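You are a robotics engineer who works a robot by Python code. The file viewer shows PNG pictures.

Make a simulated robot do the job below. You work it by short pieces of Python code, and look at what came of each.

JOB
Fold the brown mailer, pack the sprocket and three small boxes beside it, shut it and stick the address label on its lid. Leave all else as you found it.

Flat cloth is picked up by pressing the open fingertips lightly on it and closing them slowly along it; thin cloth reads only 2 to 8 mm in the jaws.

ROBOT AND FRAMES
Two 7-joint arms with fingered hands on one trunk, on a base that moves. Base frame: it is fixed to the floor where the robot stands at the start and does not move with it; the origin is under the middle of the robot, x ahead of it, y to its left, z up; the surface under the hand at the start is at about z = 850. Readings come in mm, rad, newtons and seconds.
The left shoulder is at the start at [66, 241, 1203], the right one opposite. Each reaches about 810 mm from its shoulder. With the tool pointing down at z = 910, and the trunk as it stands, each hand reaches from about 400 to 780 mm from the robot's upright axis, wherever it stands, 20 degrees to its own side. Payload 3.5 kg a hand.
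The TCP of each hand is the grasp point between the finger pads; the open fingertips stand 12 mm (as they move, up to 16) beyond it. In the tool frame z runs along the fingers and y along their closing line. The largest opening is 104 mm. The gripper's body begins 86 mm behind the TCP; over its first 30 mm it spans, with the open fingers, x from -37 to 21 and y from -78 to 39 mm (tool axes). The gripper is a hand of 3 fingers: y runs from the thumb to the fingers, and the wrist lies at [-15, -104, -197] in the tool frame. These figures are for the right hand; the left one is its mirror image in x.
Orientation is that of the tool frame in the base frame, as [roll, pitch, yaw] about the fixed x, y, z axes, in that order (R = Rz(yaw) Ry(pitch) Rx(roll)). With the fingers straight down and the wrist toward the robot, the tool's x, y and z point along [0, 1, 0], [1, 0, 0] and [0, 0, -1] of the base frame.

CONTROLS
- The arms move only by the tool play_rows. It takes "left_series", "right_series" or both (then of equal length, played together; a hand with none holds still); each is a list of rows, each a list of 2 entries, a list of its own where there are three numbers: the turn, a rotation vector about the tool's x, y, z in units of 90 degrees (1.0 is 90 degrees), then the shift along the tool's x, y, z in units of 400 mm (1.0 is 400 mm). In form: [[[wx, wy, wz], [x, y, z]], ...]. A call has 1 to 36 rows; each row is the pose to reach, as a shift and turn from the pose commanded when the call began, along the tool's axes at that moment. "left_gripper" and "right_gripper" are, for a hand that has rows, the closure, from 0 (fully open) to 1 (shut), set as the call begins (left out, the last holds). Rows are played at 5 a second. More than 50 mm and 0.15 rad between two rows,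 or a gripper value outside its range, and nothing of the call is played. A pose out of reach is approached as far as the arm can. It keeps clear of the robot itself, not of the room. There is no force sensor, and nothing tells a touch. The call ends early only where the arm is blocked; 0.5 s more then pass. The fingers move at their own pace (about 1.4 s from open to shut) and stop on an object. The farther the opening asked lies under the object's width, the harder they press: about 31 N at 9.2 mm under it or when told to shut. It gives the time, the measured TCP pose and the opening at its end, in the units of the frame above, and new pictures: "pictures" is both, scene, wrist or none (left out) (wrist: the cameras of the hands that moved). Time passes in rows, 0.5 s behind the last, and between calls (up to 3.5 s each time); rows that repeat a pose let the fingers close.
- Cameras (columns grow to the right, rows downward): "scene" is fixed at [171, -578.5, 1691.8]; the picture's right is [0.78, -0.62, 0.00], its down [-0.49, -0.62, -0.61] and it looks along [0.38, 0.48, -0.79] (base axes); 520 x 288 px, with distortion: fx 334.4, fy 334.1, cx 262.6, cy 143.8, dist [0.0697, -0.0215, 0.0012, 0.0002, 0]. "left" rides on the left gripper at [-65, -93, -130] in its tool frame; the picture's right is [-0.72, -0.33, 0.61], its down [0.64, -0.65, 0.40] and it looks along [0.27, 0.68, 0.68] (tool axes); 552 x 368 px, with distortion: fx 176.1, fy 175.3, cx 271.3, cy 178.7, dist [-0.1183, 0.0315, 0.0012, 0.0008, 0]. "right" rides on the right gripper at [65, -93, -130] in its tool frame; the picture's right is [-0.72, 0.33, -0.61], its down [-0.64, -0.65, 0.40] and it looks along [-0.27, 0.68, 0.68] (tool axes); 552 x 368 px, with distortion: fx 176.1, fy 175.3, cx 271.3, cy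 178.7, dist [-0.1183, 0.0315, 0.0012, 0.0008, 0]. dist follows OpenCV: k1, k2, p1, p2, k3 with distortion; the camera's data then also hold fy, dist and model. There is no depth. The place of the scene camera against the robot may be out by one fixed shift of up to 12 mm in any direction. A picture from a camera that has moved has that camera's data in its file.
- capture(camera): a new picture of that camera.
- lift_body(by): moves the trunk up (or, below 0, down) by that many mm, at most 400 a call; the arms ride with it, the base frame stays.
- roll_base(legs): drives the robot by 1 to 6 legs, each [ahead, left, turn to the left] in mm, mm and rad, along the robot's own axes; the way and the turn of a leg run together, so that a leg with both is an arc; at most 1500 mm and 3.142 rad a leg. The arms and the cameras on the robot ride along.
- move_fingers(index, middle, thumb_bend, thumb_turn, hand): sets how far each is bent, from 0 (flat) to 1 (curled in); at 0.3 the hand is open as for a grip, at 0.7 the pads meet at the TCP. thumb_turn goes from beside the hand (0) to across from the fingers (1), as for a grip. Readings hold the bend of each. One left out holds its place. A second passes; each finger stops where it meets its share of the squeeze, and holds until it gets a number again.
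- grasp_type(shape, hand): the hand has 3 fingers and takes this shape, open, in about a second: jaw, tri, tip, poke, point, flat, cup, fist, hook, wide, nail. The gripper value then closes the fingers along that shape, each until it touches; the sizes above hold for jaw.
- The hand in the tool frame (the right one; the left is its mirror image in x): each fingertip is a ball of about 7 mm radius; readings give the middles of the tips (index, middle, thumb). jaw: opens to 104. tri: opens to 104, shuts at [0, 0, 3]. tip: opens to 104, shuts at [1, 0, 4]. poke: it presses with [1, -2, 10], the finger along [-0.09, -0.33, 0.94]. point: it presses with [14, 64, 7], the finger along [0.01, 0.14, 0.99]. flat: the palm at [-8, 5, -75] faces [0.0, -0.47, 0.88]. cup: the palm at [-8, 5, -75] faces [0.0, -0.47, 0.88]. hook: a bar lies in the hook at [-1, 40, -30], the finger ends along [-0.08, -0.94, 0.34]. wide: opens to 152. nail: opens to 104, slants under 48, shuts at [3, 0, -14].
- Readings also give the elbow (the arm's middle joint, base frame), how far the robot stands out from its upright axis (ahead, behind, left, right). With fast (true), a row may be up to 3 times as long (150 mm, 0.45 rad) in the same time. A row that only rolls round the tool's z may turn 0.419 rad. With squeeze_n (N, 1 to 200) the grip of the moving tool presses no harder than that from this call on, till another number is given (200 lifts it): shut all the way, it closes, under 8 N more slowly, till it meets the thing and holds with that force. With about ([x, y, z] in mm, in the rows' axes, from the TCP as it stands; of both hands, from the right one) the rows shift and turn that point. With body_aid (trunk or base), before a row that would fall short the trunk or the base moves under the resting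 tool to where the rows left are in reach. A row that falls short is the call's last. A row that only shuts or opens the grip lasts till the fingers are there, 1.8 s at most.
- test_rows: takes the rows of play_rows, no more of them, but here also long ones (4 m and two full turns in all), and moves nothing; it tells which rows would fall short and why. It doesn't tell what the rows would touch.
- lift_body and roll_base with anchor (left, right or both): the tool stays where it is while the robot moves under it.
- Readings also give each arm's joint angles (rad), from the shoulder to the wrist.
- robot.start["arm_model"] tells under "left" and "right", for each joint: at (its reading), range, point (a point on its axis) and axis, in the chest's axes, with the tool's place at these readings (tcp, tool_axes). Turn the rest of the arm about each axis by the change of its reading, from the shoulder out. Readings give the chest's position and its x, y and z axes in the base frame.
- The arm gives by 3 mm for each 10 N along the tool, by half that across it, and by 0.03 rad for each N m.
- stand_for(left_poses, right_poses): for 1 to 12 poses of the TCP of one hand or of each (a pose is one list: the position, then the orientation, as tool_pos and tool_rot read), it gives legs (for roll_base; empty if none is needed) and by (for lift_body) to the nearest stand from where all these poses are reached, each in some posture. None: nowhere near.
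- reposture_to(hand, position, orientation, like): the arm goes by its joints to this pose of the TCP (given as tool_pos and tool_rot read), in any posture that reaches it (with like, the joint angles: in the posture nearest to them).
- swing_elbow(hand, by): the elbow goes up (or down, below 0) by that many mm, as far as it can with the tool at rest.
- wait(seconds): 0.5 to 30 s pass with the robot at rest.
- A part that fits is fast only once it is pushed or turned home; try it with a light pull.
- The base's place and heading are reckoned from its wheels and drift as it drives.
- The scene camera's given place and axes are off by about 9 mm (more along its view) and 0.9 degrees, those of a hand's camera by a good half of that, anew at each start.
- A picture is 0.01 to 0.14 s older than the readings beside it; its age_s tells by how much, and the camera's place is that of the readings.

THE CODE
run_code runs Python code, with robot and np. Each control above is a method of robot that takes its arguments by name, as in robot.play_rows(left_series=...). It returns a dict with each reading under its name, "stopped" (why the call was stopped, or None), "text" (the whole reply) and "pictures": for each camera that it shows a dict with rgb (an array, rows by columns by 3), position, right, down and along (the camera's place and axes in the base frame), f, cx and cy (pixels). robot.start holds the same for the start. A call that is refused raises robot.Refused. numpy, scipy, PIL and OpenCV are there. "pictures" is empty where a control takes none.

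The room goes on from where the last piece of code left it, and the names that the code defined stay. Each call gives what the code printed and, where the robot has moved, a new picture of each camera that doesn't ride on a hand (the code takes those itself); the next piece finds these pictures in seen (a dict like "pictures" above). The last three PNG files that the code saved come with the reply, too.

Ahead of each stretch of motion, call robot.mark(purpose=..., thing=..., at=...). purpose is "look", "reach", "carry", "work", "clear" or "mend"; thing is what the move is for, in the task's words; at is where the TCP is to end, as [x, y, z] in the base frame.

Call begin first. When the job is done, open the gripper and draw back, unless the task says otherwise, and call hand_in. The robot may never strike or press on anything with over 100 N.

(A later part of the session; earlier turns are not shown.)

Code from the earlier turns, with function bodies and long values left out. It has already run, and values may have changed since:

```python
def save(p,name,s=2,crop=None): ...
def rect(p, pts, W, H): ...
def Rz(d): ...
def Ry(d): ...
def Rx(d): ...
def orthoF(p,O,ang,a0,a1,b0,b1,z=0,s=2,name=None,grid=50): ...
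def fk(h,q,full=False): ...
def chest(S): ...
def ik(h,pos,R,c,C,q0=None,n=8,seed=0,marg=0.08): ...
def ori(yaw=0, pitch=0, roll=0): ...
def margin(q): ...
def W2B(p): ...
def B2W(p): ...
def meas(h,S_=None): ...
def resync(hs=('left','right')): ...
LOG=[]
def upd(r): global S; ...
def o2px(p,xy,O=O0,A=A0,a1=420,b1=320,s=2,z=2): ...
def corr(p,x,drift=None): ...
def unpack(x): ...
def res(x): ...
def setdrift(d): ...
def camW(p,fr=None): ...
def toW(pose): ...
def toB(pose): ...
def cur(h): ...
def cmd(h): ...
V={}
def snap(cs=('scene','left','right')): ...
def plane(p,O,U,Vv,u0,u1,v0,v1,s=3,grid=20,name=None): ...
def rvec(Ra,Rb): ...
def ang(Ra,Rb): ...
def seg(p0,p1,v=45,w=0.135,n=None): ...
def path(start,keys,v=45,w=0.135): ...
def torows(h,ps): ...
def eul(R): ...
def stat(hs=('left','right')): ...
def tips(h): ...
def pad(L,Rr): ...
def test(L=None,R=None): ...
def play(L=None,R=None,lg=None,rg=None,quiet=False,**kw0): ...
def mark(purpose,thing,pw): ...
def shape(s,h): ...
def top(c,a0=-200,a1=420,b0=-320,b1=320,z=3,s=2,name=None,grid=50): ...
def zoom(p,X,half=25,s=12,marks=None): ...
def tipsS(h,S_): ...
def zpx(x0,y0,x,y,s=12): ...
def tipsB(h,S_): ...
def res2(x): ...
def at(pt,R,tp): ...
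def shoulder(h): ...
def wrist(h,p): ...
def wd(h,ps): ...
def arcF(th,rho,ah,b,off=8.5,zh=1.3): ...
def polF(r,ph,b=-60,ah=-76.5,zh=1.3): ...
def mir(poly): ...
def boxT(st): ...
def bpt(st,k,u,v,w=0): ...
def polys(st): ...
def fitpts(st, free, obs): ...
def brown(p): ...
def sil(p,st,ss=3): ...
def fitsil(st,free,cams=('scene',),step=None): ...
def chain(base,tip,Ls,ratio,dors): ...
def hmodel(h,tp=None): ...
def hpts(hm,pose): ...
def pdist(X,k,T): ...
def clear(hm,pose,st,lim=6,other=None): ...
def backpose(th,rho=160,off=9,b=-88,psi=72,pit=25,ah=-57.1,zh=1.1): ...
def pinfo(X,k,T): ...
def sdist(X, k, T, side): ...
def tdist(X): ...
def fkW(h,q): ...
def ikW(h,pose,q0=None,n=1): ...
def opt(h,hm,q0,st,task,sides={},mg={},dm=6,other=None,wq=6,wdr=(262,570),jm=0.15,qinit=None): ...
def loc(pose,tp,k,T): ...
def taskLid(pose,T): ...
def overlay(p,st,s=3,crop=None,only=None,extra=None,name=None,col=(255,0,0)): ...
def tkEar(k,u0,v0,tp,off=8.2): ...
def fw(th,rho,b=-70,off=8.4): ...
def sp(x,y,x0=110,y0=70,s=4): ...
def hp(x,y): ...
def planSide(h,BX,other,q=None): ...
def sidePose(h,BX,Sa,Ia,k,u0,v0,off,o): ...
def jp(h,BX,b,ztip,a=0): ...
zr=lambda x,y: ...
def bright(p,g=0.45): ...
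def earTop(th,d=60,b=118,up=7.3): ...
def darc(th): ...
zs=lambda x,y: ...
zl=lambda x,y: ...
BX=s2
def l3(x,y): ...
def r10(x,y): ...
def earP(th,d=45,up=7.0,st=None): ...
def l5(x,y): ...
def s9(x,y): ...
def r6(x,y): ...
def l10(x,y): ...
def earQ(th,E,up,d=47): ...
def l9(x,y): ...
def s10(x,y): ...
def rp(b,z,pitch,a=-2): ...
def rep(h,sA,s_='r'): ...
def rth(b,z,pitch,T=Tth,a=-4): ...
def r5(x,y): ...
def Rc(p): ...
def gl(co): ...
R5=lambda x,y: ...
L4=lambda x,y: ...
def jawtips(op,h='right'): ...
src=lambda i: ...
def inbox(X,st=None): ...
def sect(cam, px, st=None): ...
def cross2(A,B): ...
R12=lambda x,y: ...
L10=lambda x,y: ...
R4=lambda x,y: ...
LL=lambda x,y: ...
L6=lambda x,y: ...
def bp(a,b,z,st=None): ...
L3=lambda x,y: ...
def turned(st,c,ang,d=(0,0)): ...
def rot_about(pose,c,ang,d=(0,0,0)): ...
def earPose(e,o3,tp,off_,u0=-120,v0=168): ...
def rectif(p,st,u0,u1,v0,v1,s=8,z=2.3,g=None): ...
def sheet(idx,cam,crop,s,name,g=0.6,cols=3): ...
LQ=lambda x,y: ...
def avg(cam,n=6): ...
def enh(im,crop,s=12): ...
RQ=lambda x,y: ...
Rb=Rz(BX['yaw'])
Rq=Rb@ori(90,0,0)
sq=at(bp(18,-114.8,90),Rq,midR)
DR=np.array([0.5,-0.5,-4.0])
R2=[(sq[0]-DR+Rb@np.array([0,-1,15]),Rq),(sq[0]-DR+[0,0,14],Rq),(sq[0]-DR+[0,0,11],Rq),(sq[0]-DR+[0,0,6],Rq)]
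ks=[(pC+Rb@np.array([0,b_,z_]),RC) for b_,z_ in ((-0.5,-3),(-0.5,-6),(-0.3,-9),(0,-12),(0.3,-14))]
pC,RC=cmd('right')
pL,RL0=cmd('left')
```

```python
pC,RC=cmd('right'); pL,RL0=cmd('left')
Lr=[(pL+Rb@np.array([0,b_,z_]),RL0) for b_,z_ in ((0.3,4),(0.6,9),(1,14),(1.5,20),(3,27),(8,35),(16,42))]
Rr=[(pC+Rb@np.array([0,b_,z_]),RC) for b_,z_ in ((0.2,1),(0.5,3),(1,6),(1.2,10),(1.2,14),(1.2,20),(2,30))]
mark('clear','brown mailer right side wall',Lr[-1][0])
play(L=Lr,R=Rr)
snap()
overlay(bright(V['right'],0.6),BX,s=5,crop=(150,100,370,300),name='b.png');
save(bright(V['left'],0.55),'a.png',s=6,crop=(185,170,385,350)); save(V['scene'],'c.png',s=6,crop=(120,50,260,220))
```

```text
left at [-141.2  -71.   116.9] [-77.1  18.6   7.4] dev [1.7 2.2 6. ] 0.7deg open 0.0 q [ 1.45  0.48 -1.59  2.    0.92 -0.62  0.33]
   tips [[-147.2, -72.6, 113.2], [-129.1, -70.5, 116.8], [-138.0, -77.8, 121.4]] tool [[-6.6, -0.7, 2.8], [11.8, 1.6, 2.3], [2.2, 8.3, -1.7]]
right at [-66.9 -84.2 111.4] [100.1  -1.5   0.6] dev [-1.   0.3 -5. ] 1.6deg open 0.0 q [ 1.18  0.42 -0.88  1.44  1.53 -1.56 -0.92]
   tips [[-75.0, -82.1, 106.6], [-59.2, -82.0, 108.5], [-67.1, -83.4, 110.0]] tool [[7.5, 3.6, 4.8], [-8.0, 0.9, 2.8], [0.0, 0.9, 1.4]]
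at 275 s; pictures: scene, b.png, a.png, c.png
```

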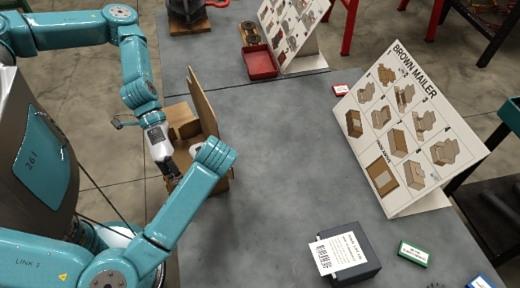

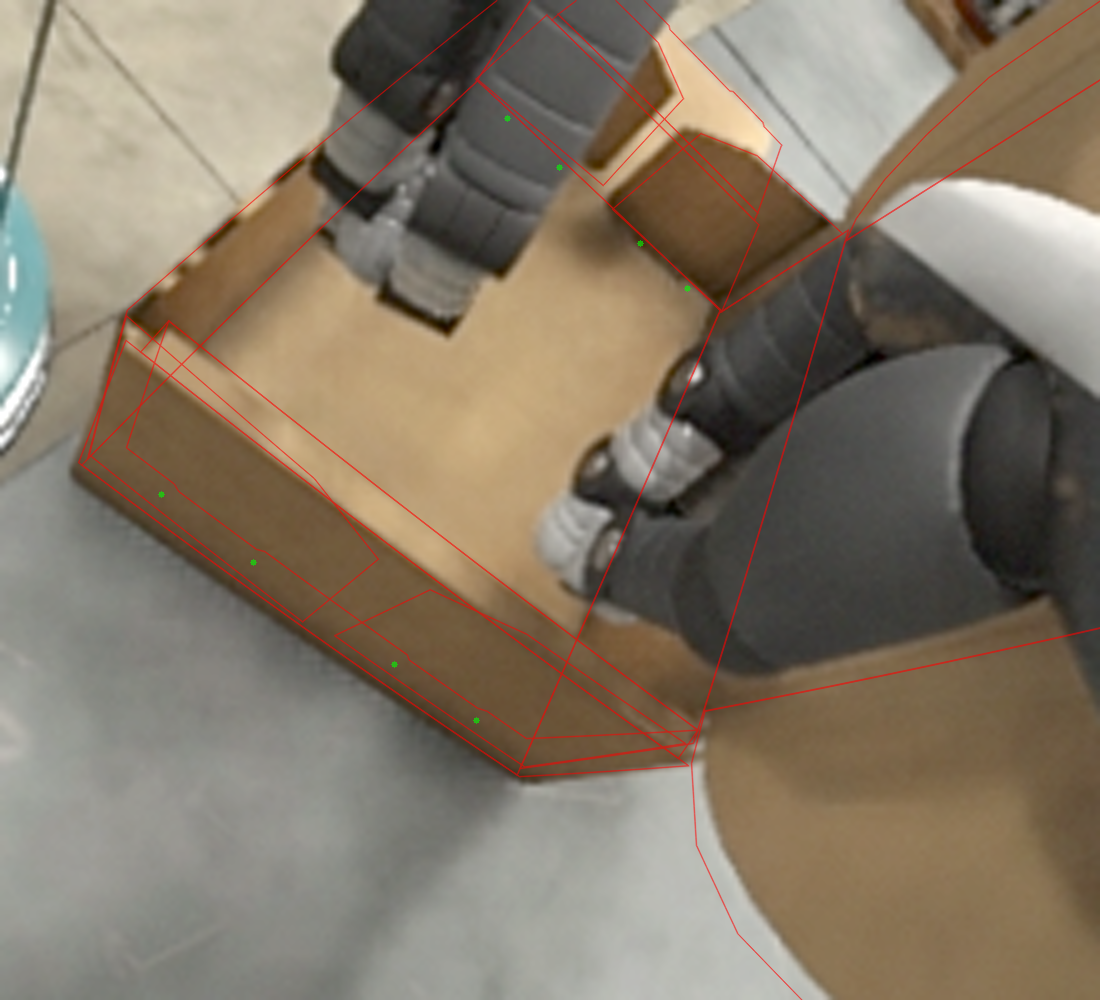

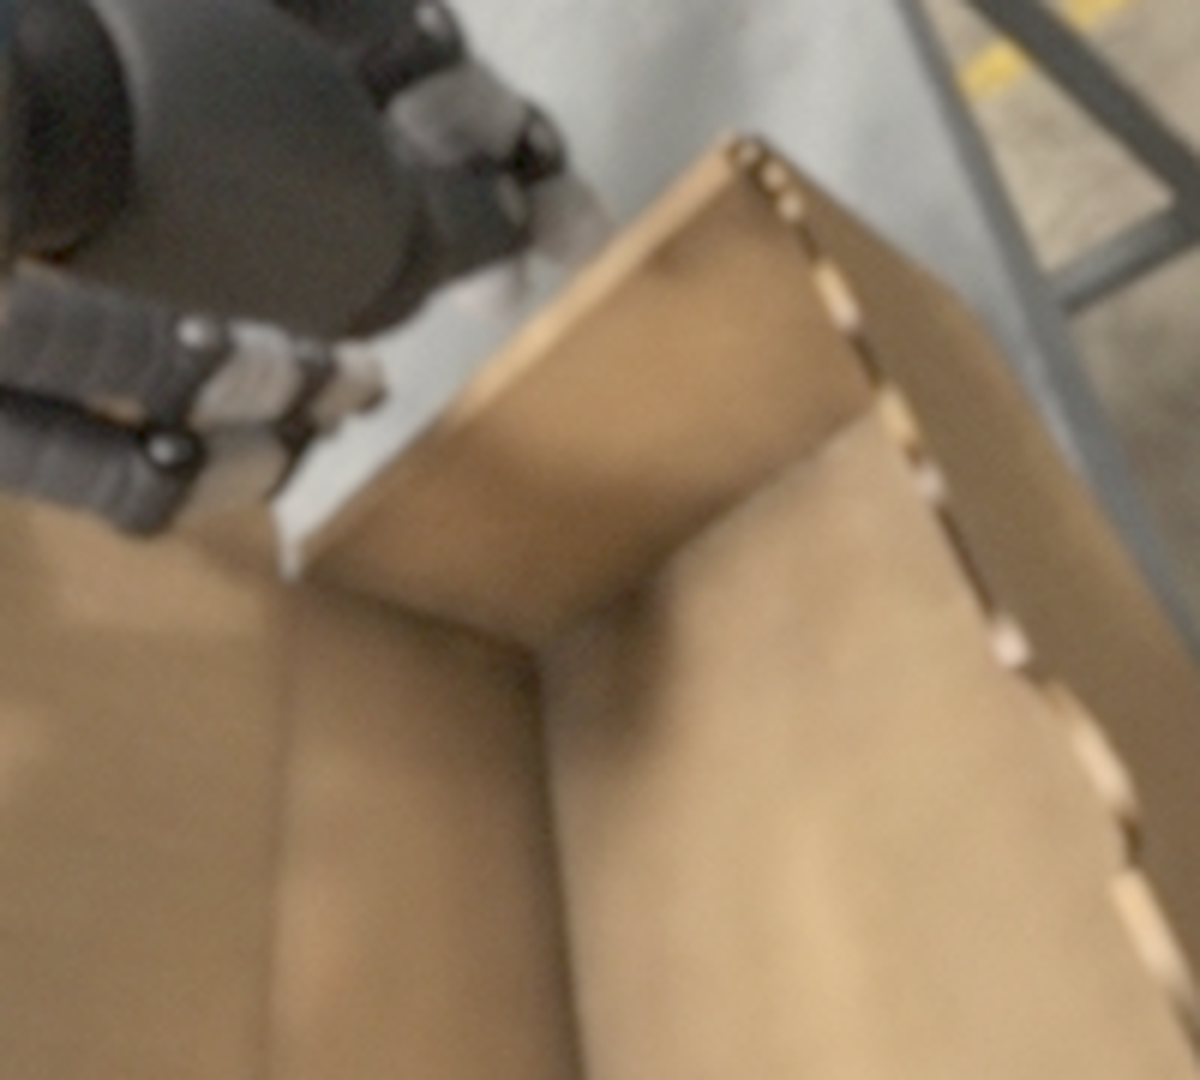

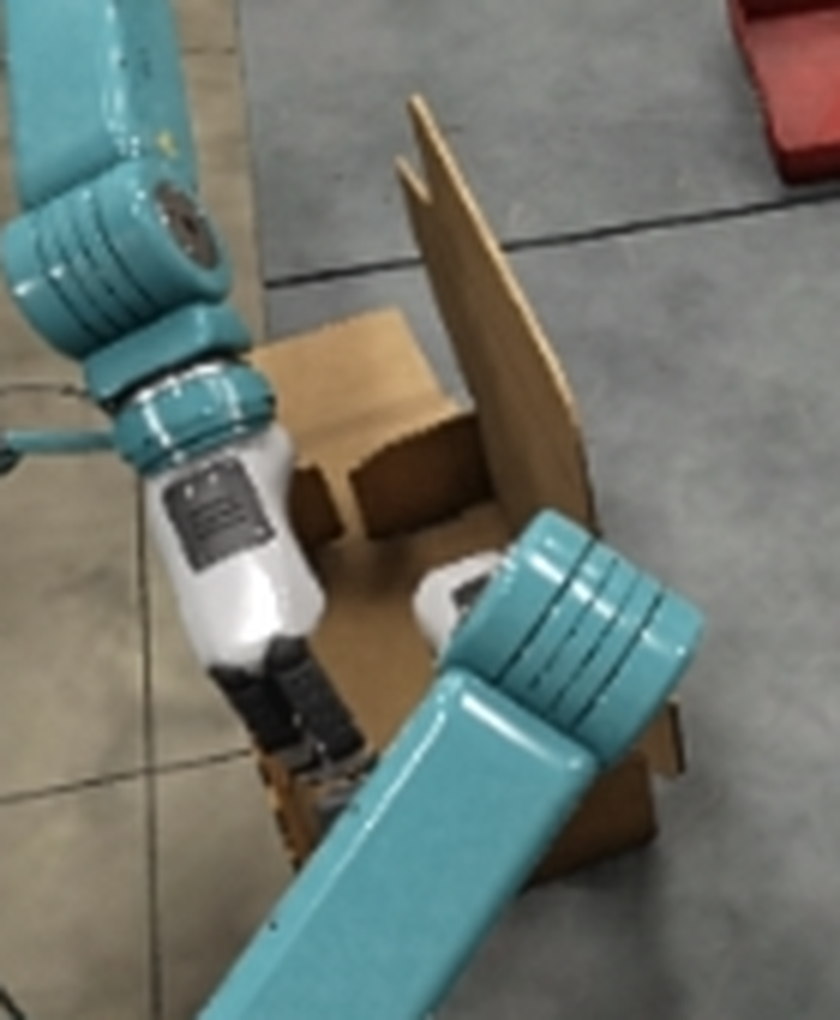

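```python
RQ=lambda x,y:(150+x/5,100+y/5); LQ=lambda x,y:(185+x/6,170+y/6); SQ=lambda x,y:(120+x/6,50+y/6)
obs=[(V['right'],'Sr',-77.5,-118,RQ(72,473)),(V['right'],'Sr',77.5,-118,RQ(524,782)),(V['right'],'Sr',-77.5,-197,RQ(124,340)),(V['right'],'Sr',77.5,-197,RQ(692,764)),
(V['right'],'F',-154.6,-115.8,RQ(124,316)),(V['right'],'EBl',79,187,RQ(607,203)),(V['right'],'EBl',138,187,RQ(686,128)),(V['right'],'B',155,115.8,RQ(838,234)),(V['right'],'Il',70.5,280.3,RQ(772,140)),
(V['left'],'F',-154.6,-115.8,LQ(752,130)),(V['left'],'base',76.5,-109,LQ(537,650)),
(V['scene'],'Il',70.5,280.3,SQ(398,308)),(V['scene'],'EBl',79,187,SQ(364,540)),(V['scene'],'base',76.5,116,SQ(492,497))]
o_=fitpts(BX,['a','b','yaw','F','B','EBl','Sr'],obs)
BX.update(o_); BX.update(Pr=88,Ir=92); Rb=Rz(BX['yaw'])
overlay(V['scene'],BX,6,(120,50,260,220),name='a.png'); overlay(bright(V['right'],0.6),BX,s=4,crop=(130,60,420,300),name='b.png');
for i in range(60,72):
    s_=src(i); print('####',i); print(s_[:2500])
```

```text
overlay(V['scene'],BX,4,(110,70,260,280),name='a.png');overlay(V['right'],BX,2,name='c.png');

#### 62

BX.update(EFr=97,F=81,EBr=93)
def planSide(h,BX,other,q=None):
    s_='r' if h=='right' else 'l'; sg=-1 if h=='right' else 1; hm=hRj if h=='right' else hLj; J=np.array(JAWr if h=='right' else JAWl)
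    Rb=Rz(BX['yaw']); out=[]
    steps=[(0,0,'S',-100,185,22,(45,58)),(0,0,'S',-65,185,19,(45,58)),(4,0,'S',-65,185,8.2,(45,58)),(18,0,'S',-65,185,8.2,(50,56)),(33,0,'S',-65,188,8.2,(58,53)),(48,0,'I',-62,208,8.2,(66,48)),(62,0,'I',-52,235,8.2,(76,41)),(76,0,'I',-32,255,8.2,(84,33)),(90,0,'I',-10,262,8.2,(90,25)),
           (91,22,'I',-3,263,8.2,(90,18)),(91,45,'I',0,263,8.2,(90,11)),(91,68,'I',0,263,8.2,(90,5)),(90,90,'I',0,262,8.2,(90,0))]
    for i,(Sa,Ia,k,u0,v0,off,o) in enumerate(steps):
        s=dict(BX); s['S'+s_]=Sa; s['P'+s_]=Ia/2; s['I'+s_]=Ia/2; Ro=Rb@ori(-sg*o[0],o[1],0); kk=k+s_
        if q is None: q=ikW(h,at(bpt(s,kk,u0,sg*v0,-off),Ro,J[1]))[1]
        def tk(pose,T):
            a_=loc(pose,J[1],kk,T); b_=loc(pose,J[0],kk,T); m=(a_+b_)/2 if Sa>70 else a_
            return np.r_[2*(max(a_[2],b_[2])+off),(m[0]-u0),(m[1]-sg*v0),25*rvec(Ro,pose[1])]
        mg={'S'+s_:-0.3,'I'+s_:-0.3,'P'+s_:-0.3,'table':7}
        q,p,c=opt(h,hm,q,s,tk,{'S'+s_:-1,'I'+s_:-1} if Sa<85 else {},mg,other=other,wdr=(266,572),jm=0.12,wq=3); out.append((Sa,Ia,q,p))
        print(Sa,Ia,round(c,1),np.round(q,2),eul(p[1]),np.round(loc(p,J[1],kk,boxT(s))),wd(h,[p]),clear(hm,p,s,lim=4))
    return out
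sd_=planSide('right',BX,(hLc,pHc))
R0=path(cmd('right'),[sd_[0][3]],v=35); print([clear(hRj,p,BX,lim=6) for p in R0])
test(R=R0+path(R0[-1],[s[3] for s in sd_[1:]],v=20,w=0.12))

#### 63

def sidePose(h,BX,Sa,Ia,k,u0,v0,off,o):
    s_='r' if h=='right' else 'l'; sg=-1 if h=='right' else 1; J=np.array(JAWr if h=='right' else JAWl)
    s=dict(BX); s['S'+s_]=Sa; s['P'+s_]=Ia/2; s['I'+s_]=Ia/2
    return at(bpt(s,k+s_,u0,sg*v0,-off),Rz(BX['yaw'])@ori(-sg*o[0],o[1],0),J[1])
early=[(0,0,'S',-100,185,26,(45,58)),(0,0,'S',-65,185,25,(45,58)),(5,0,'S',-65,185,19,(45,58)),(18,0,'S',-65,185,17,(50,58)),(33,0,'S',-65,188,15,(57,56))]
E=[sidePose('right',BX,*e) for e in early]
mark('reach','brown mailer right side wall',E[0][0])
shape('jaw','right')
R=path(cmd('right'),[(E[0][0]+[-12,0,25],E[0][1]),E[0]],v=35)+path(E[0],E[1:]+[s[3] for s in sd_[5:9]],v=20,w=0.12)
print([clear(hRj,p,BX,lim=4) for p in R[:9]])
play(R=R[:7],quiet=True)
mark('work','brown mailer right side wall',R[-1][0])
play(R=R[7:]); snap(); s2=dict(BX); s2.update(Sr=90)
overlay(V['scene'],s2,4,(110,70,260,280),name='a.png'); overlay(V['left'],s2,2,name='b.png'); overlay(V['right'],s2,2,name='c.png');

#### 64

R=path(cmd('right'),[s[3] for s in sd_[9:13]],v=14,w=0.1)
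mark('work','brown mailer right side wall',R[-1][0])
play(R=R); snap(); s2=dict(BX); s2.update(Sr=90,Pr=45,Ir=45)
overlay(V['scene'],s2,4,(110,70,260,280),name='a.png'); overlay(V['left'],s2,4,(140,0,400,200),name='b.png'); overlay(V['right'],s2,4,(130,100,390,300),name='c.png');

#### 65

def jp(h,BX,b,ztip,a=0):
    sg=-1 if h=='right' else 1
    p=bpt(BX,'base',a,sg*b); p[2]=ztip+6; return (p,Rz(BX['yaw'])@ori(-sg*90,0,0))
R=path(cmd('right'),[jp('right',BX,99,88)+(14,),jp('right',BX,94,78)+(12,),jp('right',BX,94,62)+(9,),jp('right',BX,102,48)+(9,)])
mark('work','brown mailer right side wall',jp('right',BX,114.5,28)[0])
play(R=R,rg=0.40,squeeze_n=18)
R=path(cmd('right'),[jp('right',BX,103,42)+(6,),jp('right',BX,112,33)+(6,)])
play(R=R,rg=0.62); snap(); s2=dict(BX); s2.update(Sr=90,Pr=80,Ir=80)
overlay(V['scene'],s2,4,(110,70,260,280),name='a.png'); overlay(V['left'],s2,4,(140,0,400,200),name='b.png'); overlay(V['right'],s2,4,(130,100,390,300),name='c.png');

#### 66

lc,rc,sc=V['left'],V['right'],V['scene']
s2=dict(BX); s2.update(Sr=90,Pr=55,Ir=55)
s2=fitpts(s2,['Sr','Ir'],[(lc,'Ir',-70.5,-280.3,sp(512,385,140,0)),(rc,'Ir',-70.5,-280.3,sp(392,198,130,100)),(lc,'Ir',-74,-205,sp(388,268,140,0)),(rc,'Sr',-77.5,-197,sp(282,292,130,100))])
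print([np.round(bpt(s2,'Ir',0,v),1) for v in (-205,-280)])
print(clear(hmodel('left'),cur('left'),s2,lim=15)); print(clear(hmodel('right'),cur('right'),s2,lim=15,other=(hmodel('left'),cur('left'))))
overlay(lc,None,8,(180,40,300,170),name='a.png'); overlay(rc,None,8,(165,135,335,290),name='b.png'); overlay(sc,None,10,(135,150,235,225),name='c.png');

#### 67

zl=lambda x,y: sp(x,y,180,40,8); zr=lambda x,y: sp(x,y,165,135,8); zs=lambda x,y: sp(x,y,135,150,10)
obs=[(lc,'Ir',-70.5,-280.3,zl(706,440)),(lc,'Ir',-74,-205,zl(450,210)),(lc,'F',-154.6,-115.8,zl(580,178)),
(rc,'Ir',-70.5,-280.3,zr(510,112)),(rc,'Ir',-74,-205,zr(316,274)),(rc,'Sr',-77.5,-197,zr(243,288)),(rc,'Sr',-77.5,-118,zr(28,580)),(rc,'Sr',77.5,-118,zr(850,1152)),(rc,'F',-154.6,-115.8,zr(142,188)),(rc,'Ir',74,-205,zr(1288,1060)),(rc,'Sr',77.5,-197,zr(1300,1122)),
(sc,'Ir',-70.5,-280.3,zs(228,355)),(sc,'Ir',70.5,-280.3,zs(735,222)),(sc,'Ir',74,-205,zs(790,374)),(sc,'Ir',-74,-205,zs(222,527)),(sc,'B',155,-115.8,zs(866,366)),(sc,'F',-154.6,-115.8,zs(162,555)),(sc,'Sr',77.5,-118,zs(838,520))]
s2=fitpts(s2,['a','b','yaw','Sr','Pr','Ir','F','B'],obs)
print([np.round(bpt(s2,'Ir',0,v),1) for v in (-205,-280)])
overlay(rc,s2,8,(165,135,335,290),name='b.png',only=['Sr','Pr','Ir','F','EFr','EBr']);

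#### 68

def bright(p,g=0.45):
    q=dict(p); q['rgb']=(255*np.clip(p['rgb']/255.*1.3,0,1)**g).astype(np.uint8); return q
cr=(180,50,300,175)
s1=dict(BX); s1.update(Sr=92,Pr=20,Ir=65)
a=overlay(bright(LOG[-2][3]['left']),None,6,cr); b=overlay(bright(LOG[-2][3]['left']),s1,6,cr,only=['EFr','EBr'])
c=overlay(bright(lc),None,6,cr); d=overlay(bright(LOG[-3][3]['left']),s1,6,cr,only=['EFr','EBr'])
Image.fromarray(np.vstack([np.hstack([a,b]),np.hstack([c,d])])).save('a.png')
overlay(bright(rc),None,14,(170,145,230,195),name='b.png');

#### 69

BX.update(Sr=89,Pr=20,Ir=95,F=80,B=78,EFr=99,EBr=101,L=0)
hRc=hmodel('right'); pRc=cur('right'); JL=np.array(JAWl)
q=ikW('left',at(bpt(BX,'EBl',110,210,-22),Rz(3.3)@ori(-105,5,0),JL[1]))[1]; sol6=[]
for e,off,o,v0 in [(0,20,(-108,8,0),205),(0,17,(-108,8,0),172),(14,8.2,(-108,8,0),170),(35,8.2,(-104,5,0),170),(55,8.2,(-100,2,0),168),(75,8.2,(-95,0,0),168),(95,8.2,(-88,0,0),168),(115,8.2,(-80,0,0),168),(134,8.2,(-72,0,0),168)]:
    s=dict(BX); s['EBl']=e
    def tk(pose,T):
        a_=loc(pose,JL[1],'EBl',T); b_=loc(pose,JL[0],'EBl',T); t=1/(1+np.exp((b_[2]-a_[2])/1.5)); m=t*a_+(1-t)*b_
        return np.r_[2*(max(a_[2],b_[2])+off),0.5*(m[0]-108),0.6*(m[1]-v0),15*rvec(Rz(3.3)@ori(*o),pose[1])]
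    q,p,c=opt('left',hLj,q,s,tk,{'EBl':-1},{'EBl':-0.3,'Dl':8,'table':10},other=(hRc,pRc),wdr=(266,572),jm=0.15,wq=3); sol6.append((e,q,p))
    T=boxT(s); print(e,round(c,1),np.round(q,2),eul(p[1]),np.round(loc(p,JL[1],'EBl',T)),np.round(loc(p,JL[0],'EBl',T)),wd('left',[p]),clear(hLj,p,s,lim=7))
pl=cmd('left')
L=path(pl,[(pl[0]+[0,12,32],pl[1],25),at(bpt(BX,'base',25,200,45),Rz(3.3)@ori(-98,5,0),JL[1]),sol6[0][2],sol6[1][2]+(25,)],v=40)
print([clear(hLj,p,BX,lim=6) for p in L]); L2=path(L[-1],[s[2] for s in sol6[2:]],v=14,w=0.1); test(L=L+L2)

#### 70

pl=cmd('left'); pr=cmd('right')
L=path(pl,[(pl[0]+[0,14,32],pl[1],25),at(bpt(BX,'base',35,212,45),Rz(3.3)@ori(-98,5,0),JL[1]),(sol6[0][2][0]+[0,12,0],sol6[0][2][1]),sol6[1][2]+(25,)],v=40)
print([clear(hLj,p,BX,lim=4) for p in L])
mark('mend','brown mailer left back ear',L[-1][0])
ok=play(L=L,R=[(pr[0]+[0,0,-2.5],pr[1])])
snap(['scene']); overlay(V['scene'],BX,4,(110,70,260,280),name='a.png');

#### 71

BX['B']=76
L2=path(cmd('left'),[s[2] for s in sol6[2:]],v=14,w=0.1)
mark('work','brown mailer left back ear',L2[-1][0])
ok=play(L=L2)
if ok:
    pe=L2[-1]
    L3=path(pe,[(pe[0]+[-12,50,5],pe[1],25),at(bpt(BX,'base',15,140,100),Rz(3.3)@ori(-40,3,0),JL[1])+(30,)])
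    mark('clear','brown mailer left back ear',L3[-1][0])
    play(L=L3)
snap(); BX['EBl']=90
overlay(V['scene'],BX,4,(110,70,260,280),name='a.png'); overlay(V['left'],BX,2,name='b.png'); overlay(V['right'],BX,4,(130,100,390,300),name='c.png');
at 275 s; pictures: a.png, b.png
```

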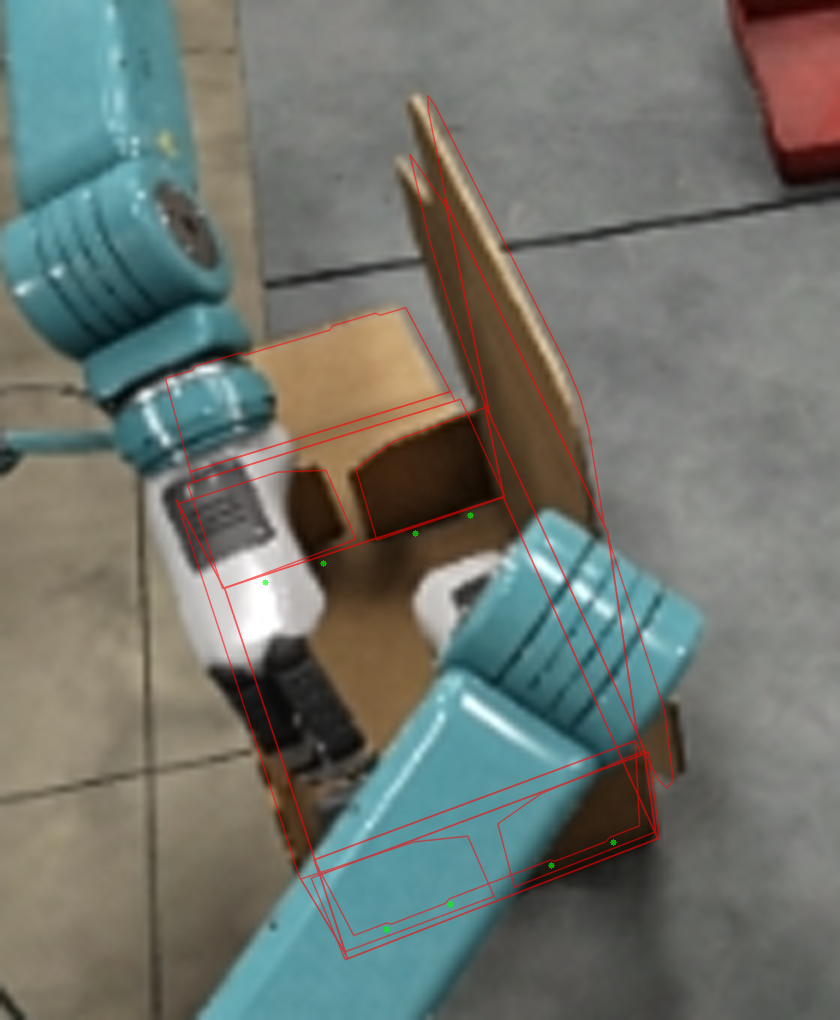

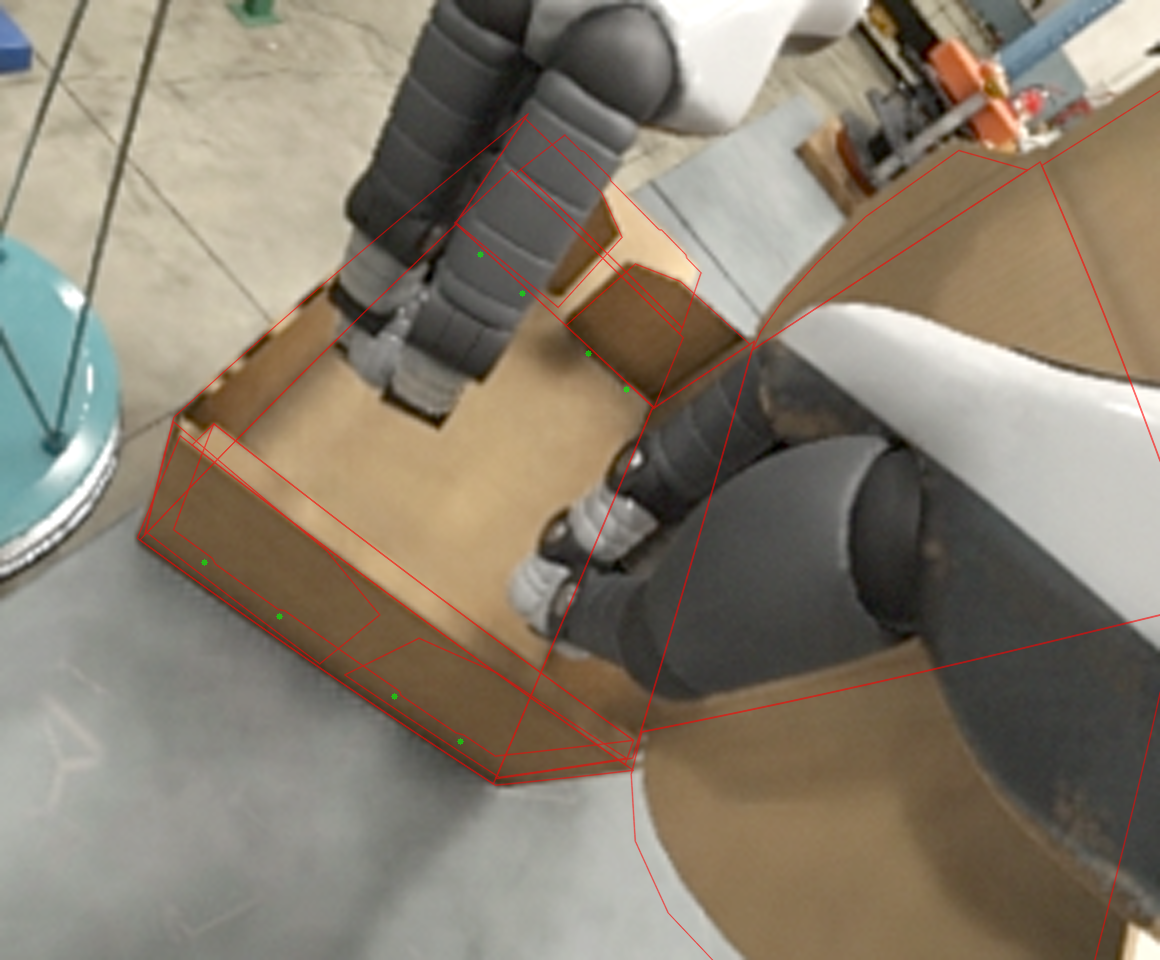

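```python
idx=[22,23,24,25,26,28]
sheet(idx,'scene',(120,90,260,270),4,'a.png',g=0.8)
sheet([23,24,25,26],'right',(130,80,400,300),3,'b.png',g=0.6,cols=2)
sheet([23,24,25,26],'left',(140,0,410,220),3,'c.png',g=0.6,cols=2)
```

```text
at 275 s; pictures: a.png, b.png, c.png
```

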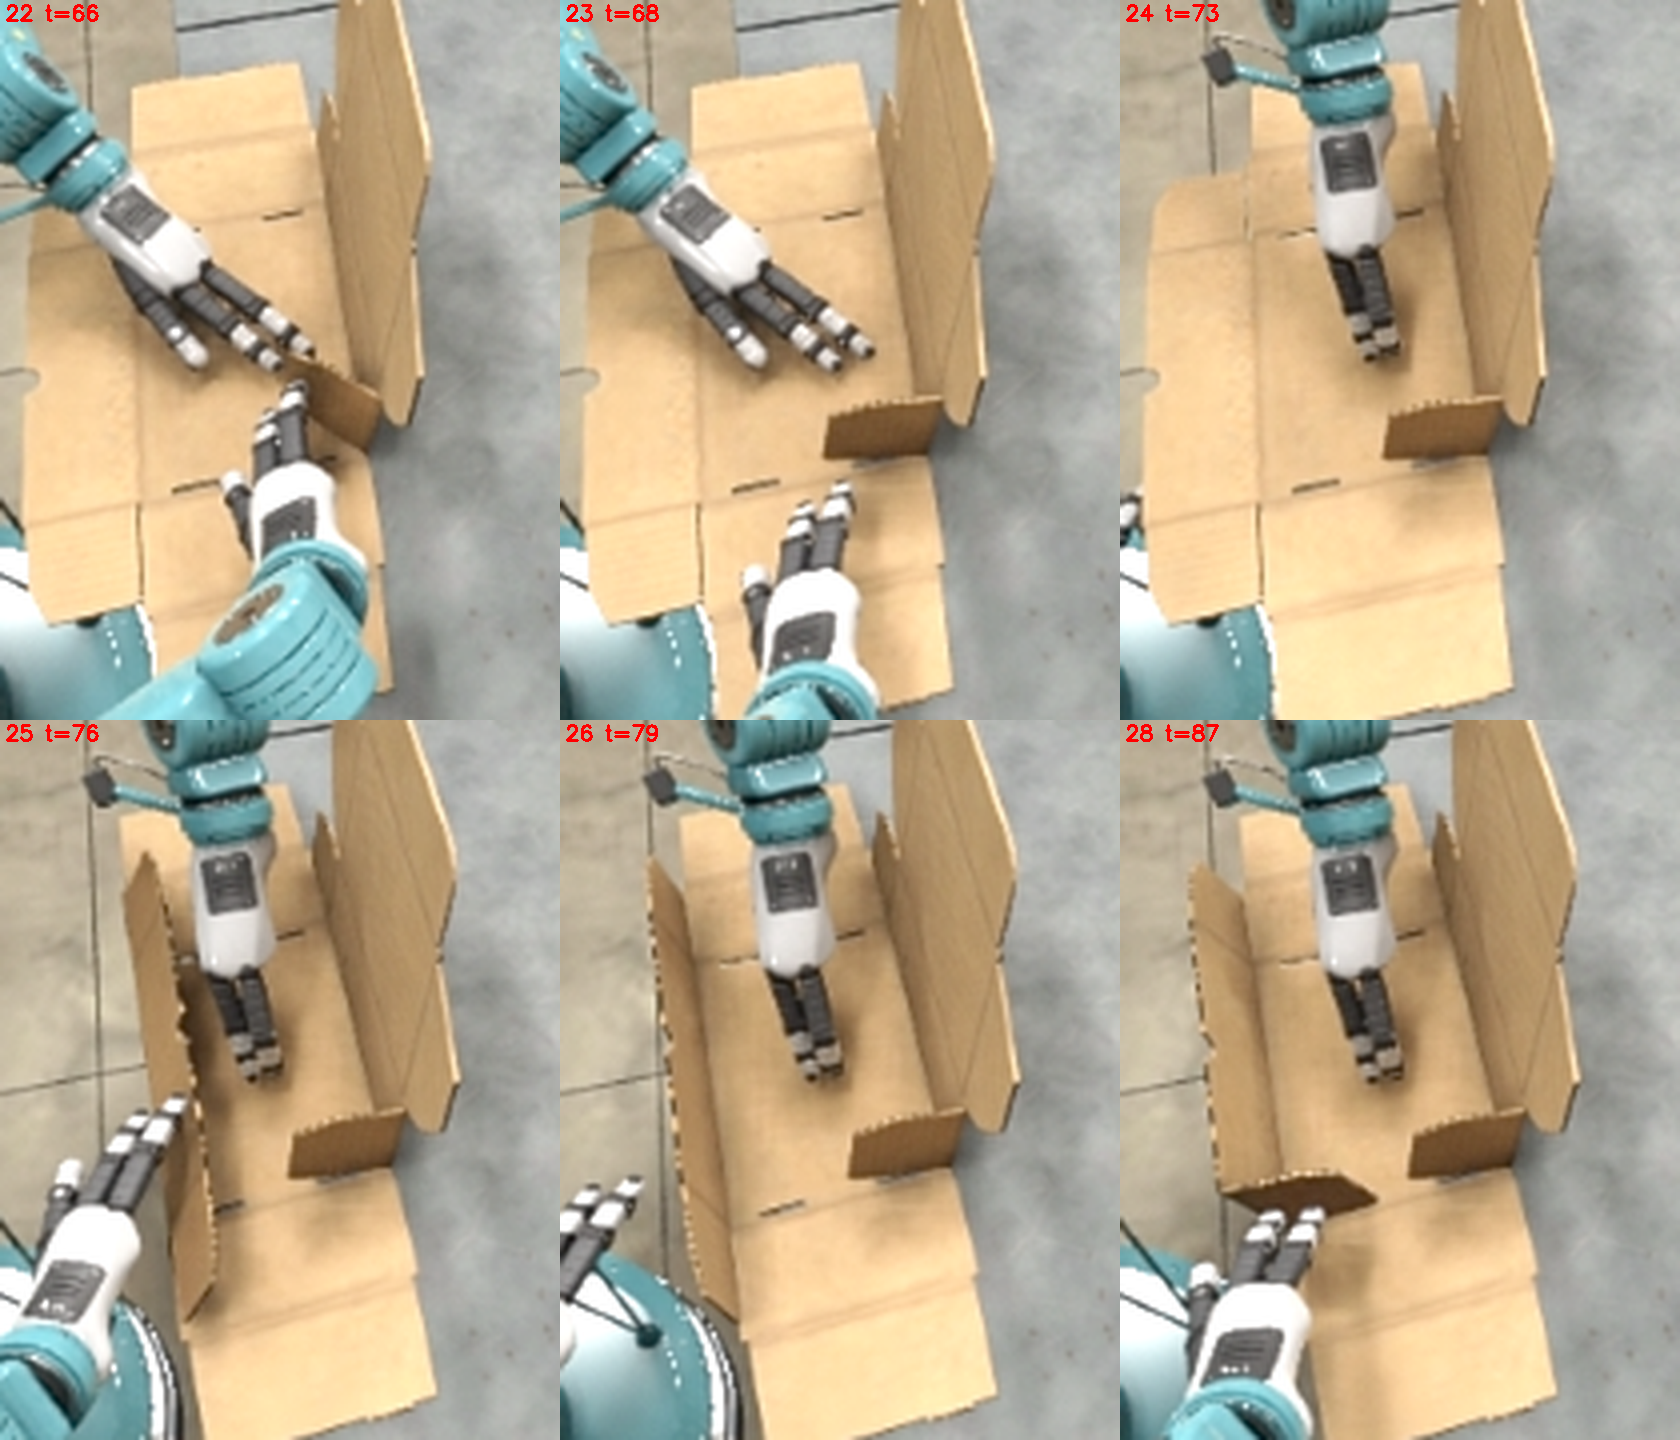

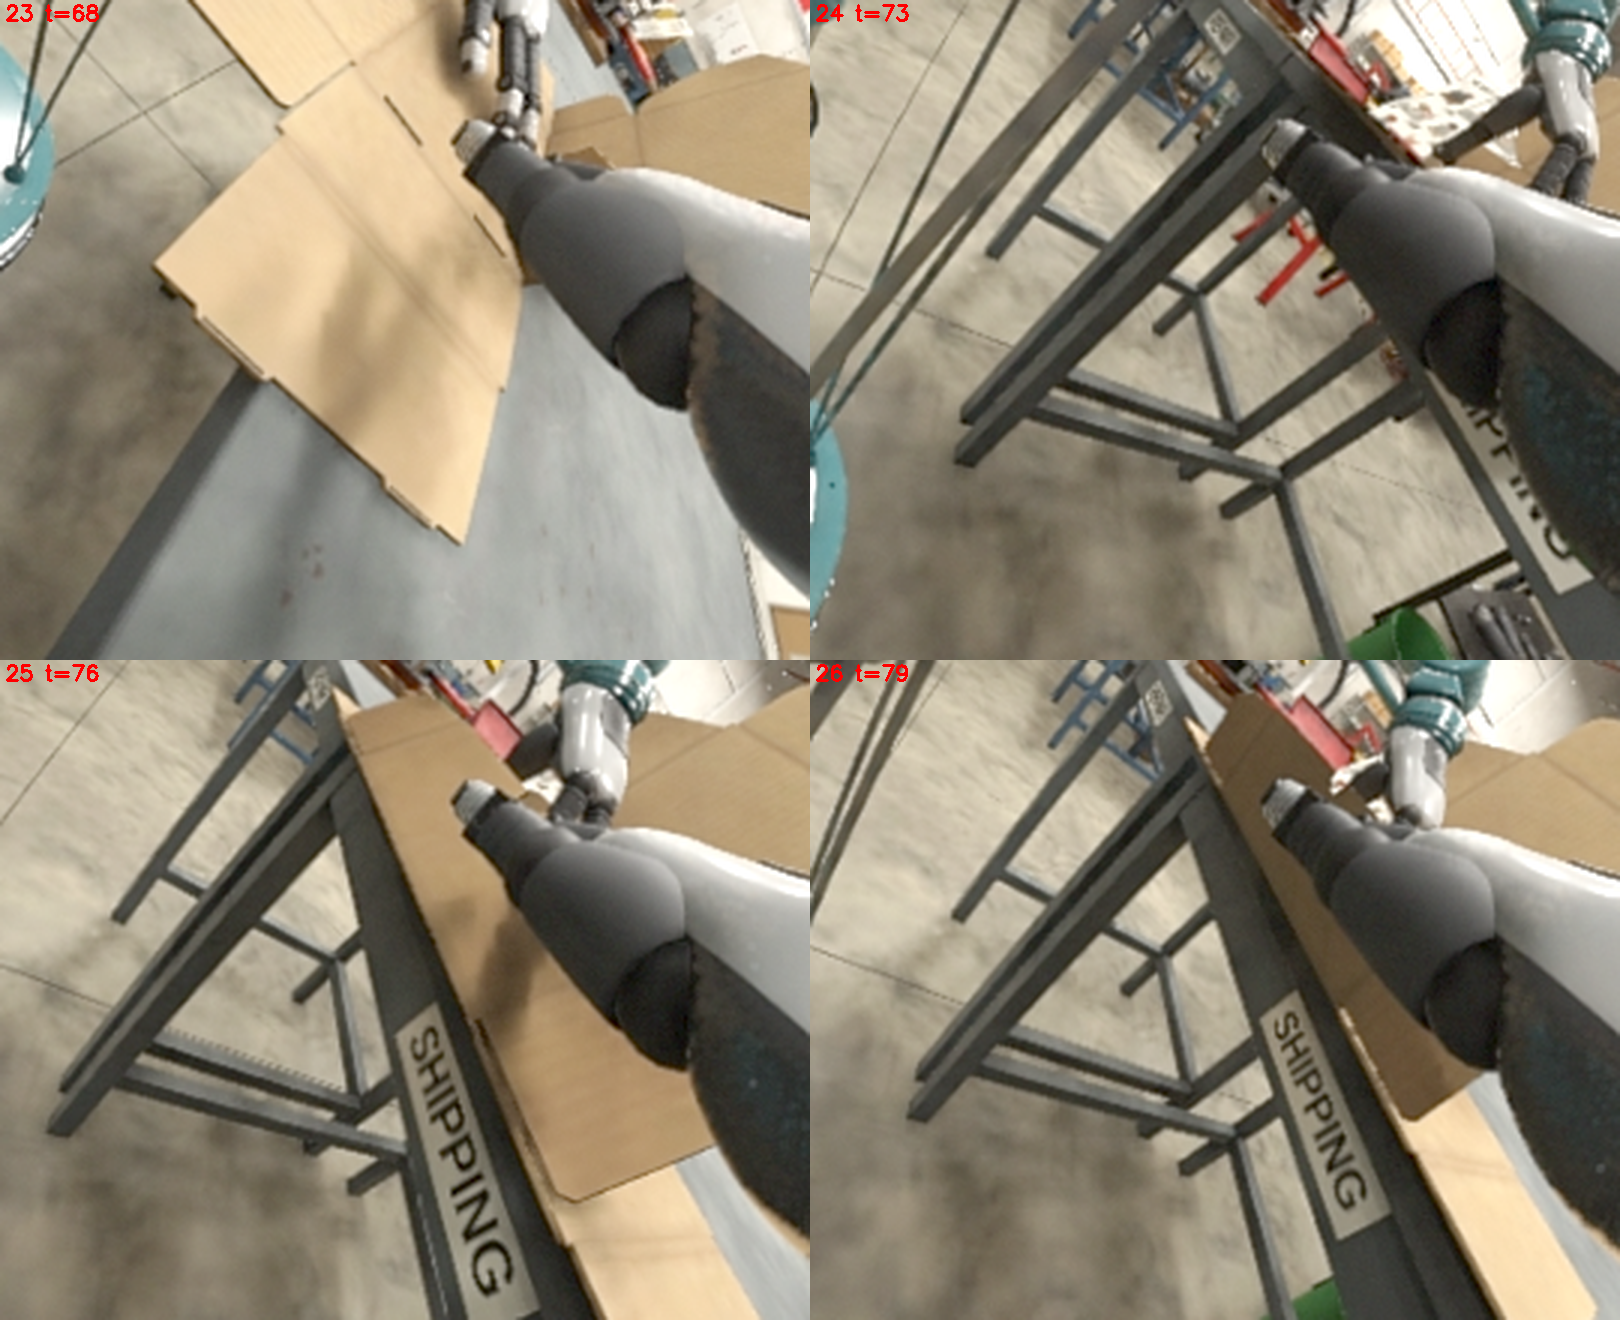

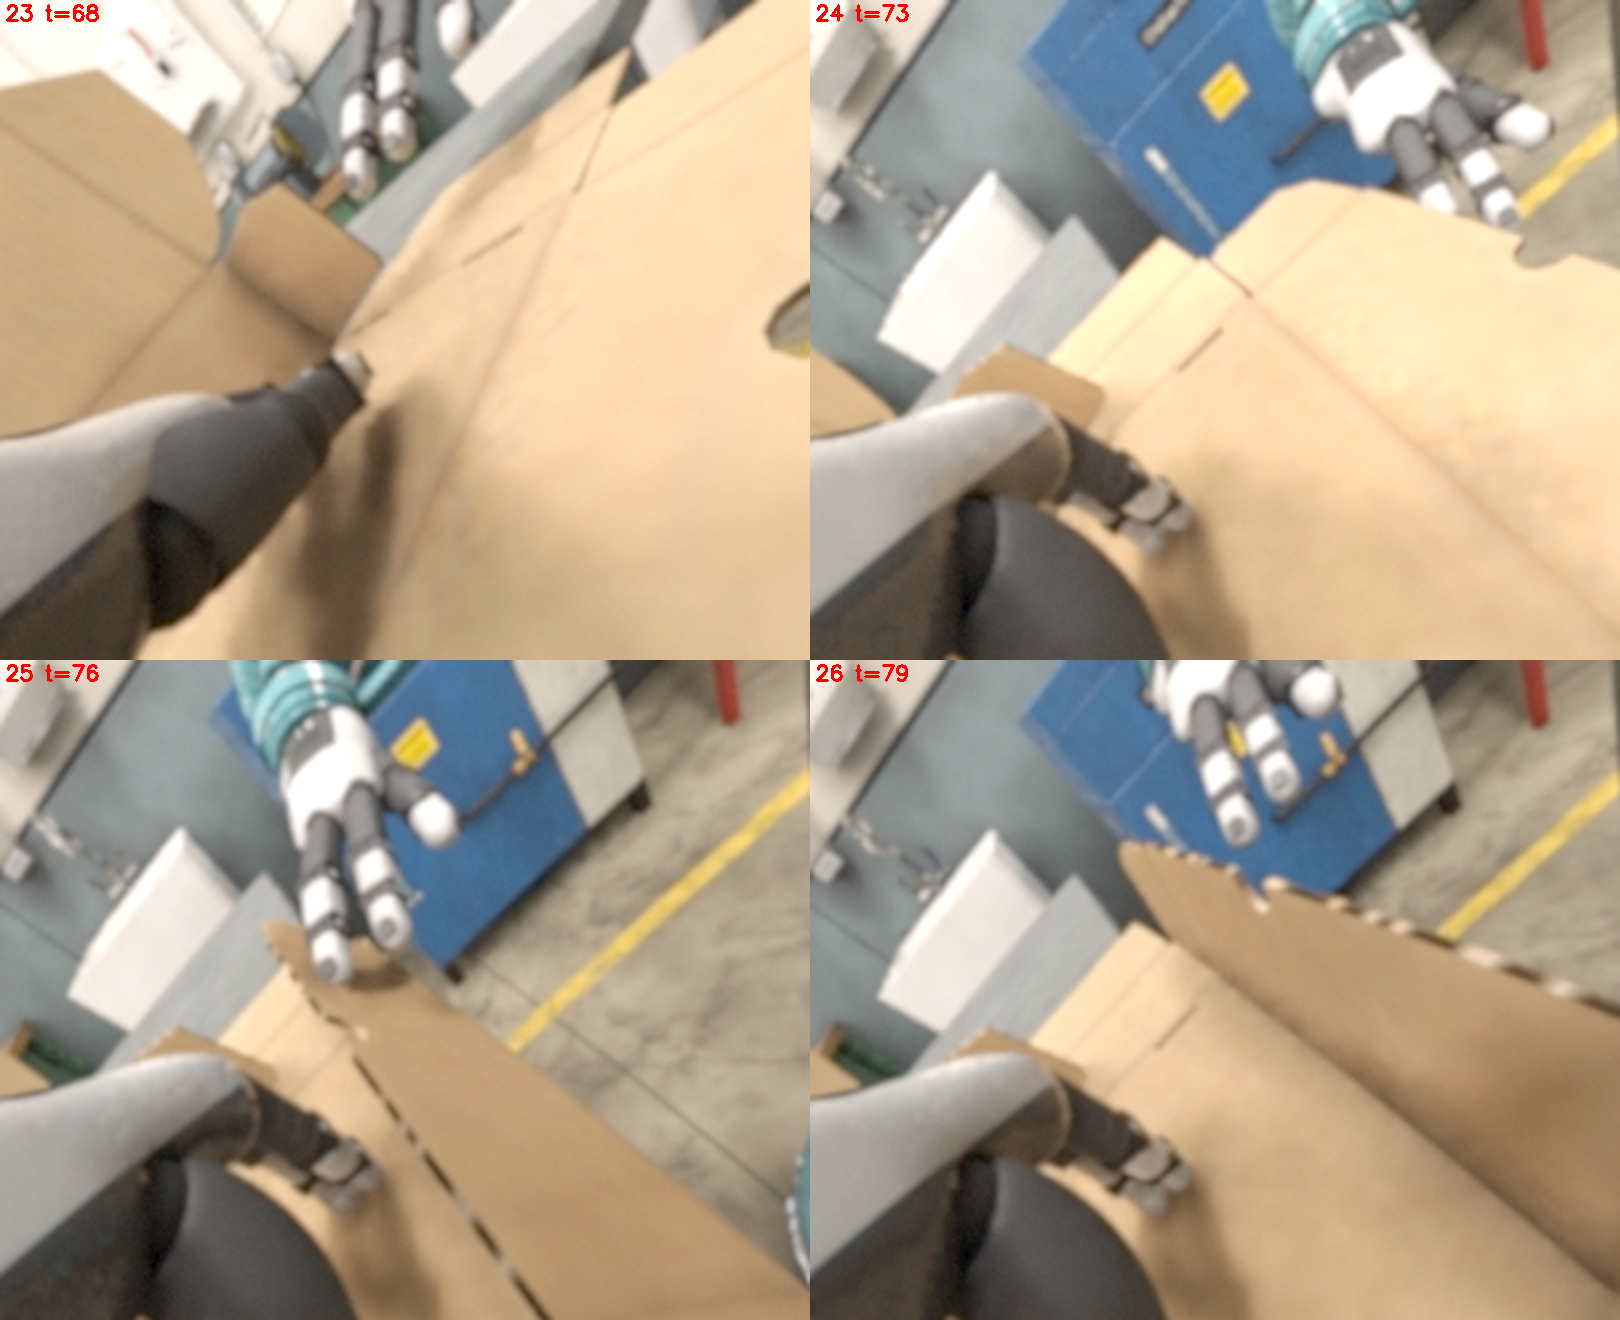

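```python
idx=[30,31,32,33,34,35]
sheet(idx,'scene',(120,90,260,270),4,'a.png',g=0.8)
sheet([31,32,33,35],'right',(130,80,400,300),3,'b.png',g=0.6,cols=2)
sheet([31,32,33,35],'left',(140,0,410,220),3,'c.png',g=0.6,cols=2)
for i in idx:
    s_=LOG[i][1]; print(i,s_['left_shape'],s_['left_opening'],s_['left_tool_pos'],s_['left_tool_rot'],s_['right_shape'],s_['right_opening'])
```

```text
30 jaw 92.7 [348.8, 27.6, 863.8] [3.116, -0.009, -0.416] flat 96.0
31 jaw 92.5 [349.3, 27.8, 864.1] [3.114, -0.01, -0.415] jaw 100.3
32 jaw 92.4 [349.2, 27.8, 864.0] [3.114, -0.008, -0.415] jaw 101.4
33 jaw 91.1 [349.6, 25.0, 863.0] [3.11, -0.016, -0.414] jaw 46.8
34 jaw 98.7 [522.3, 154.5, 878.1] [3.034, -0.002, -0.675] jaw 43.5
35 jaw 95.5 [352.8, 160.7, 955.6] [3.077, -0.002, 0.517] jaw 43.6
at 275 s; pictures: a.png, b.png, c.png
```

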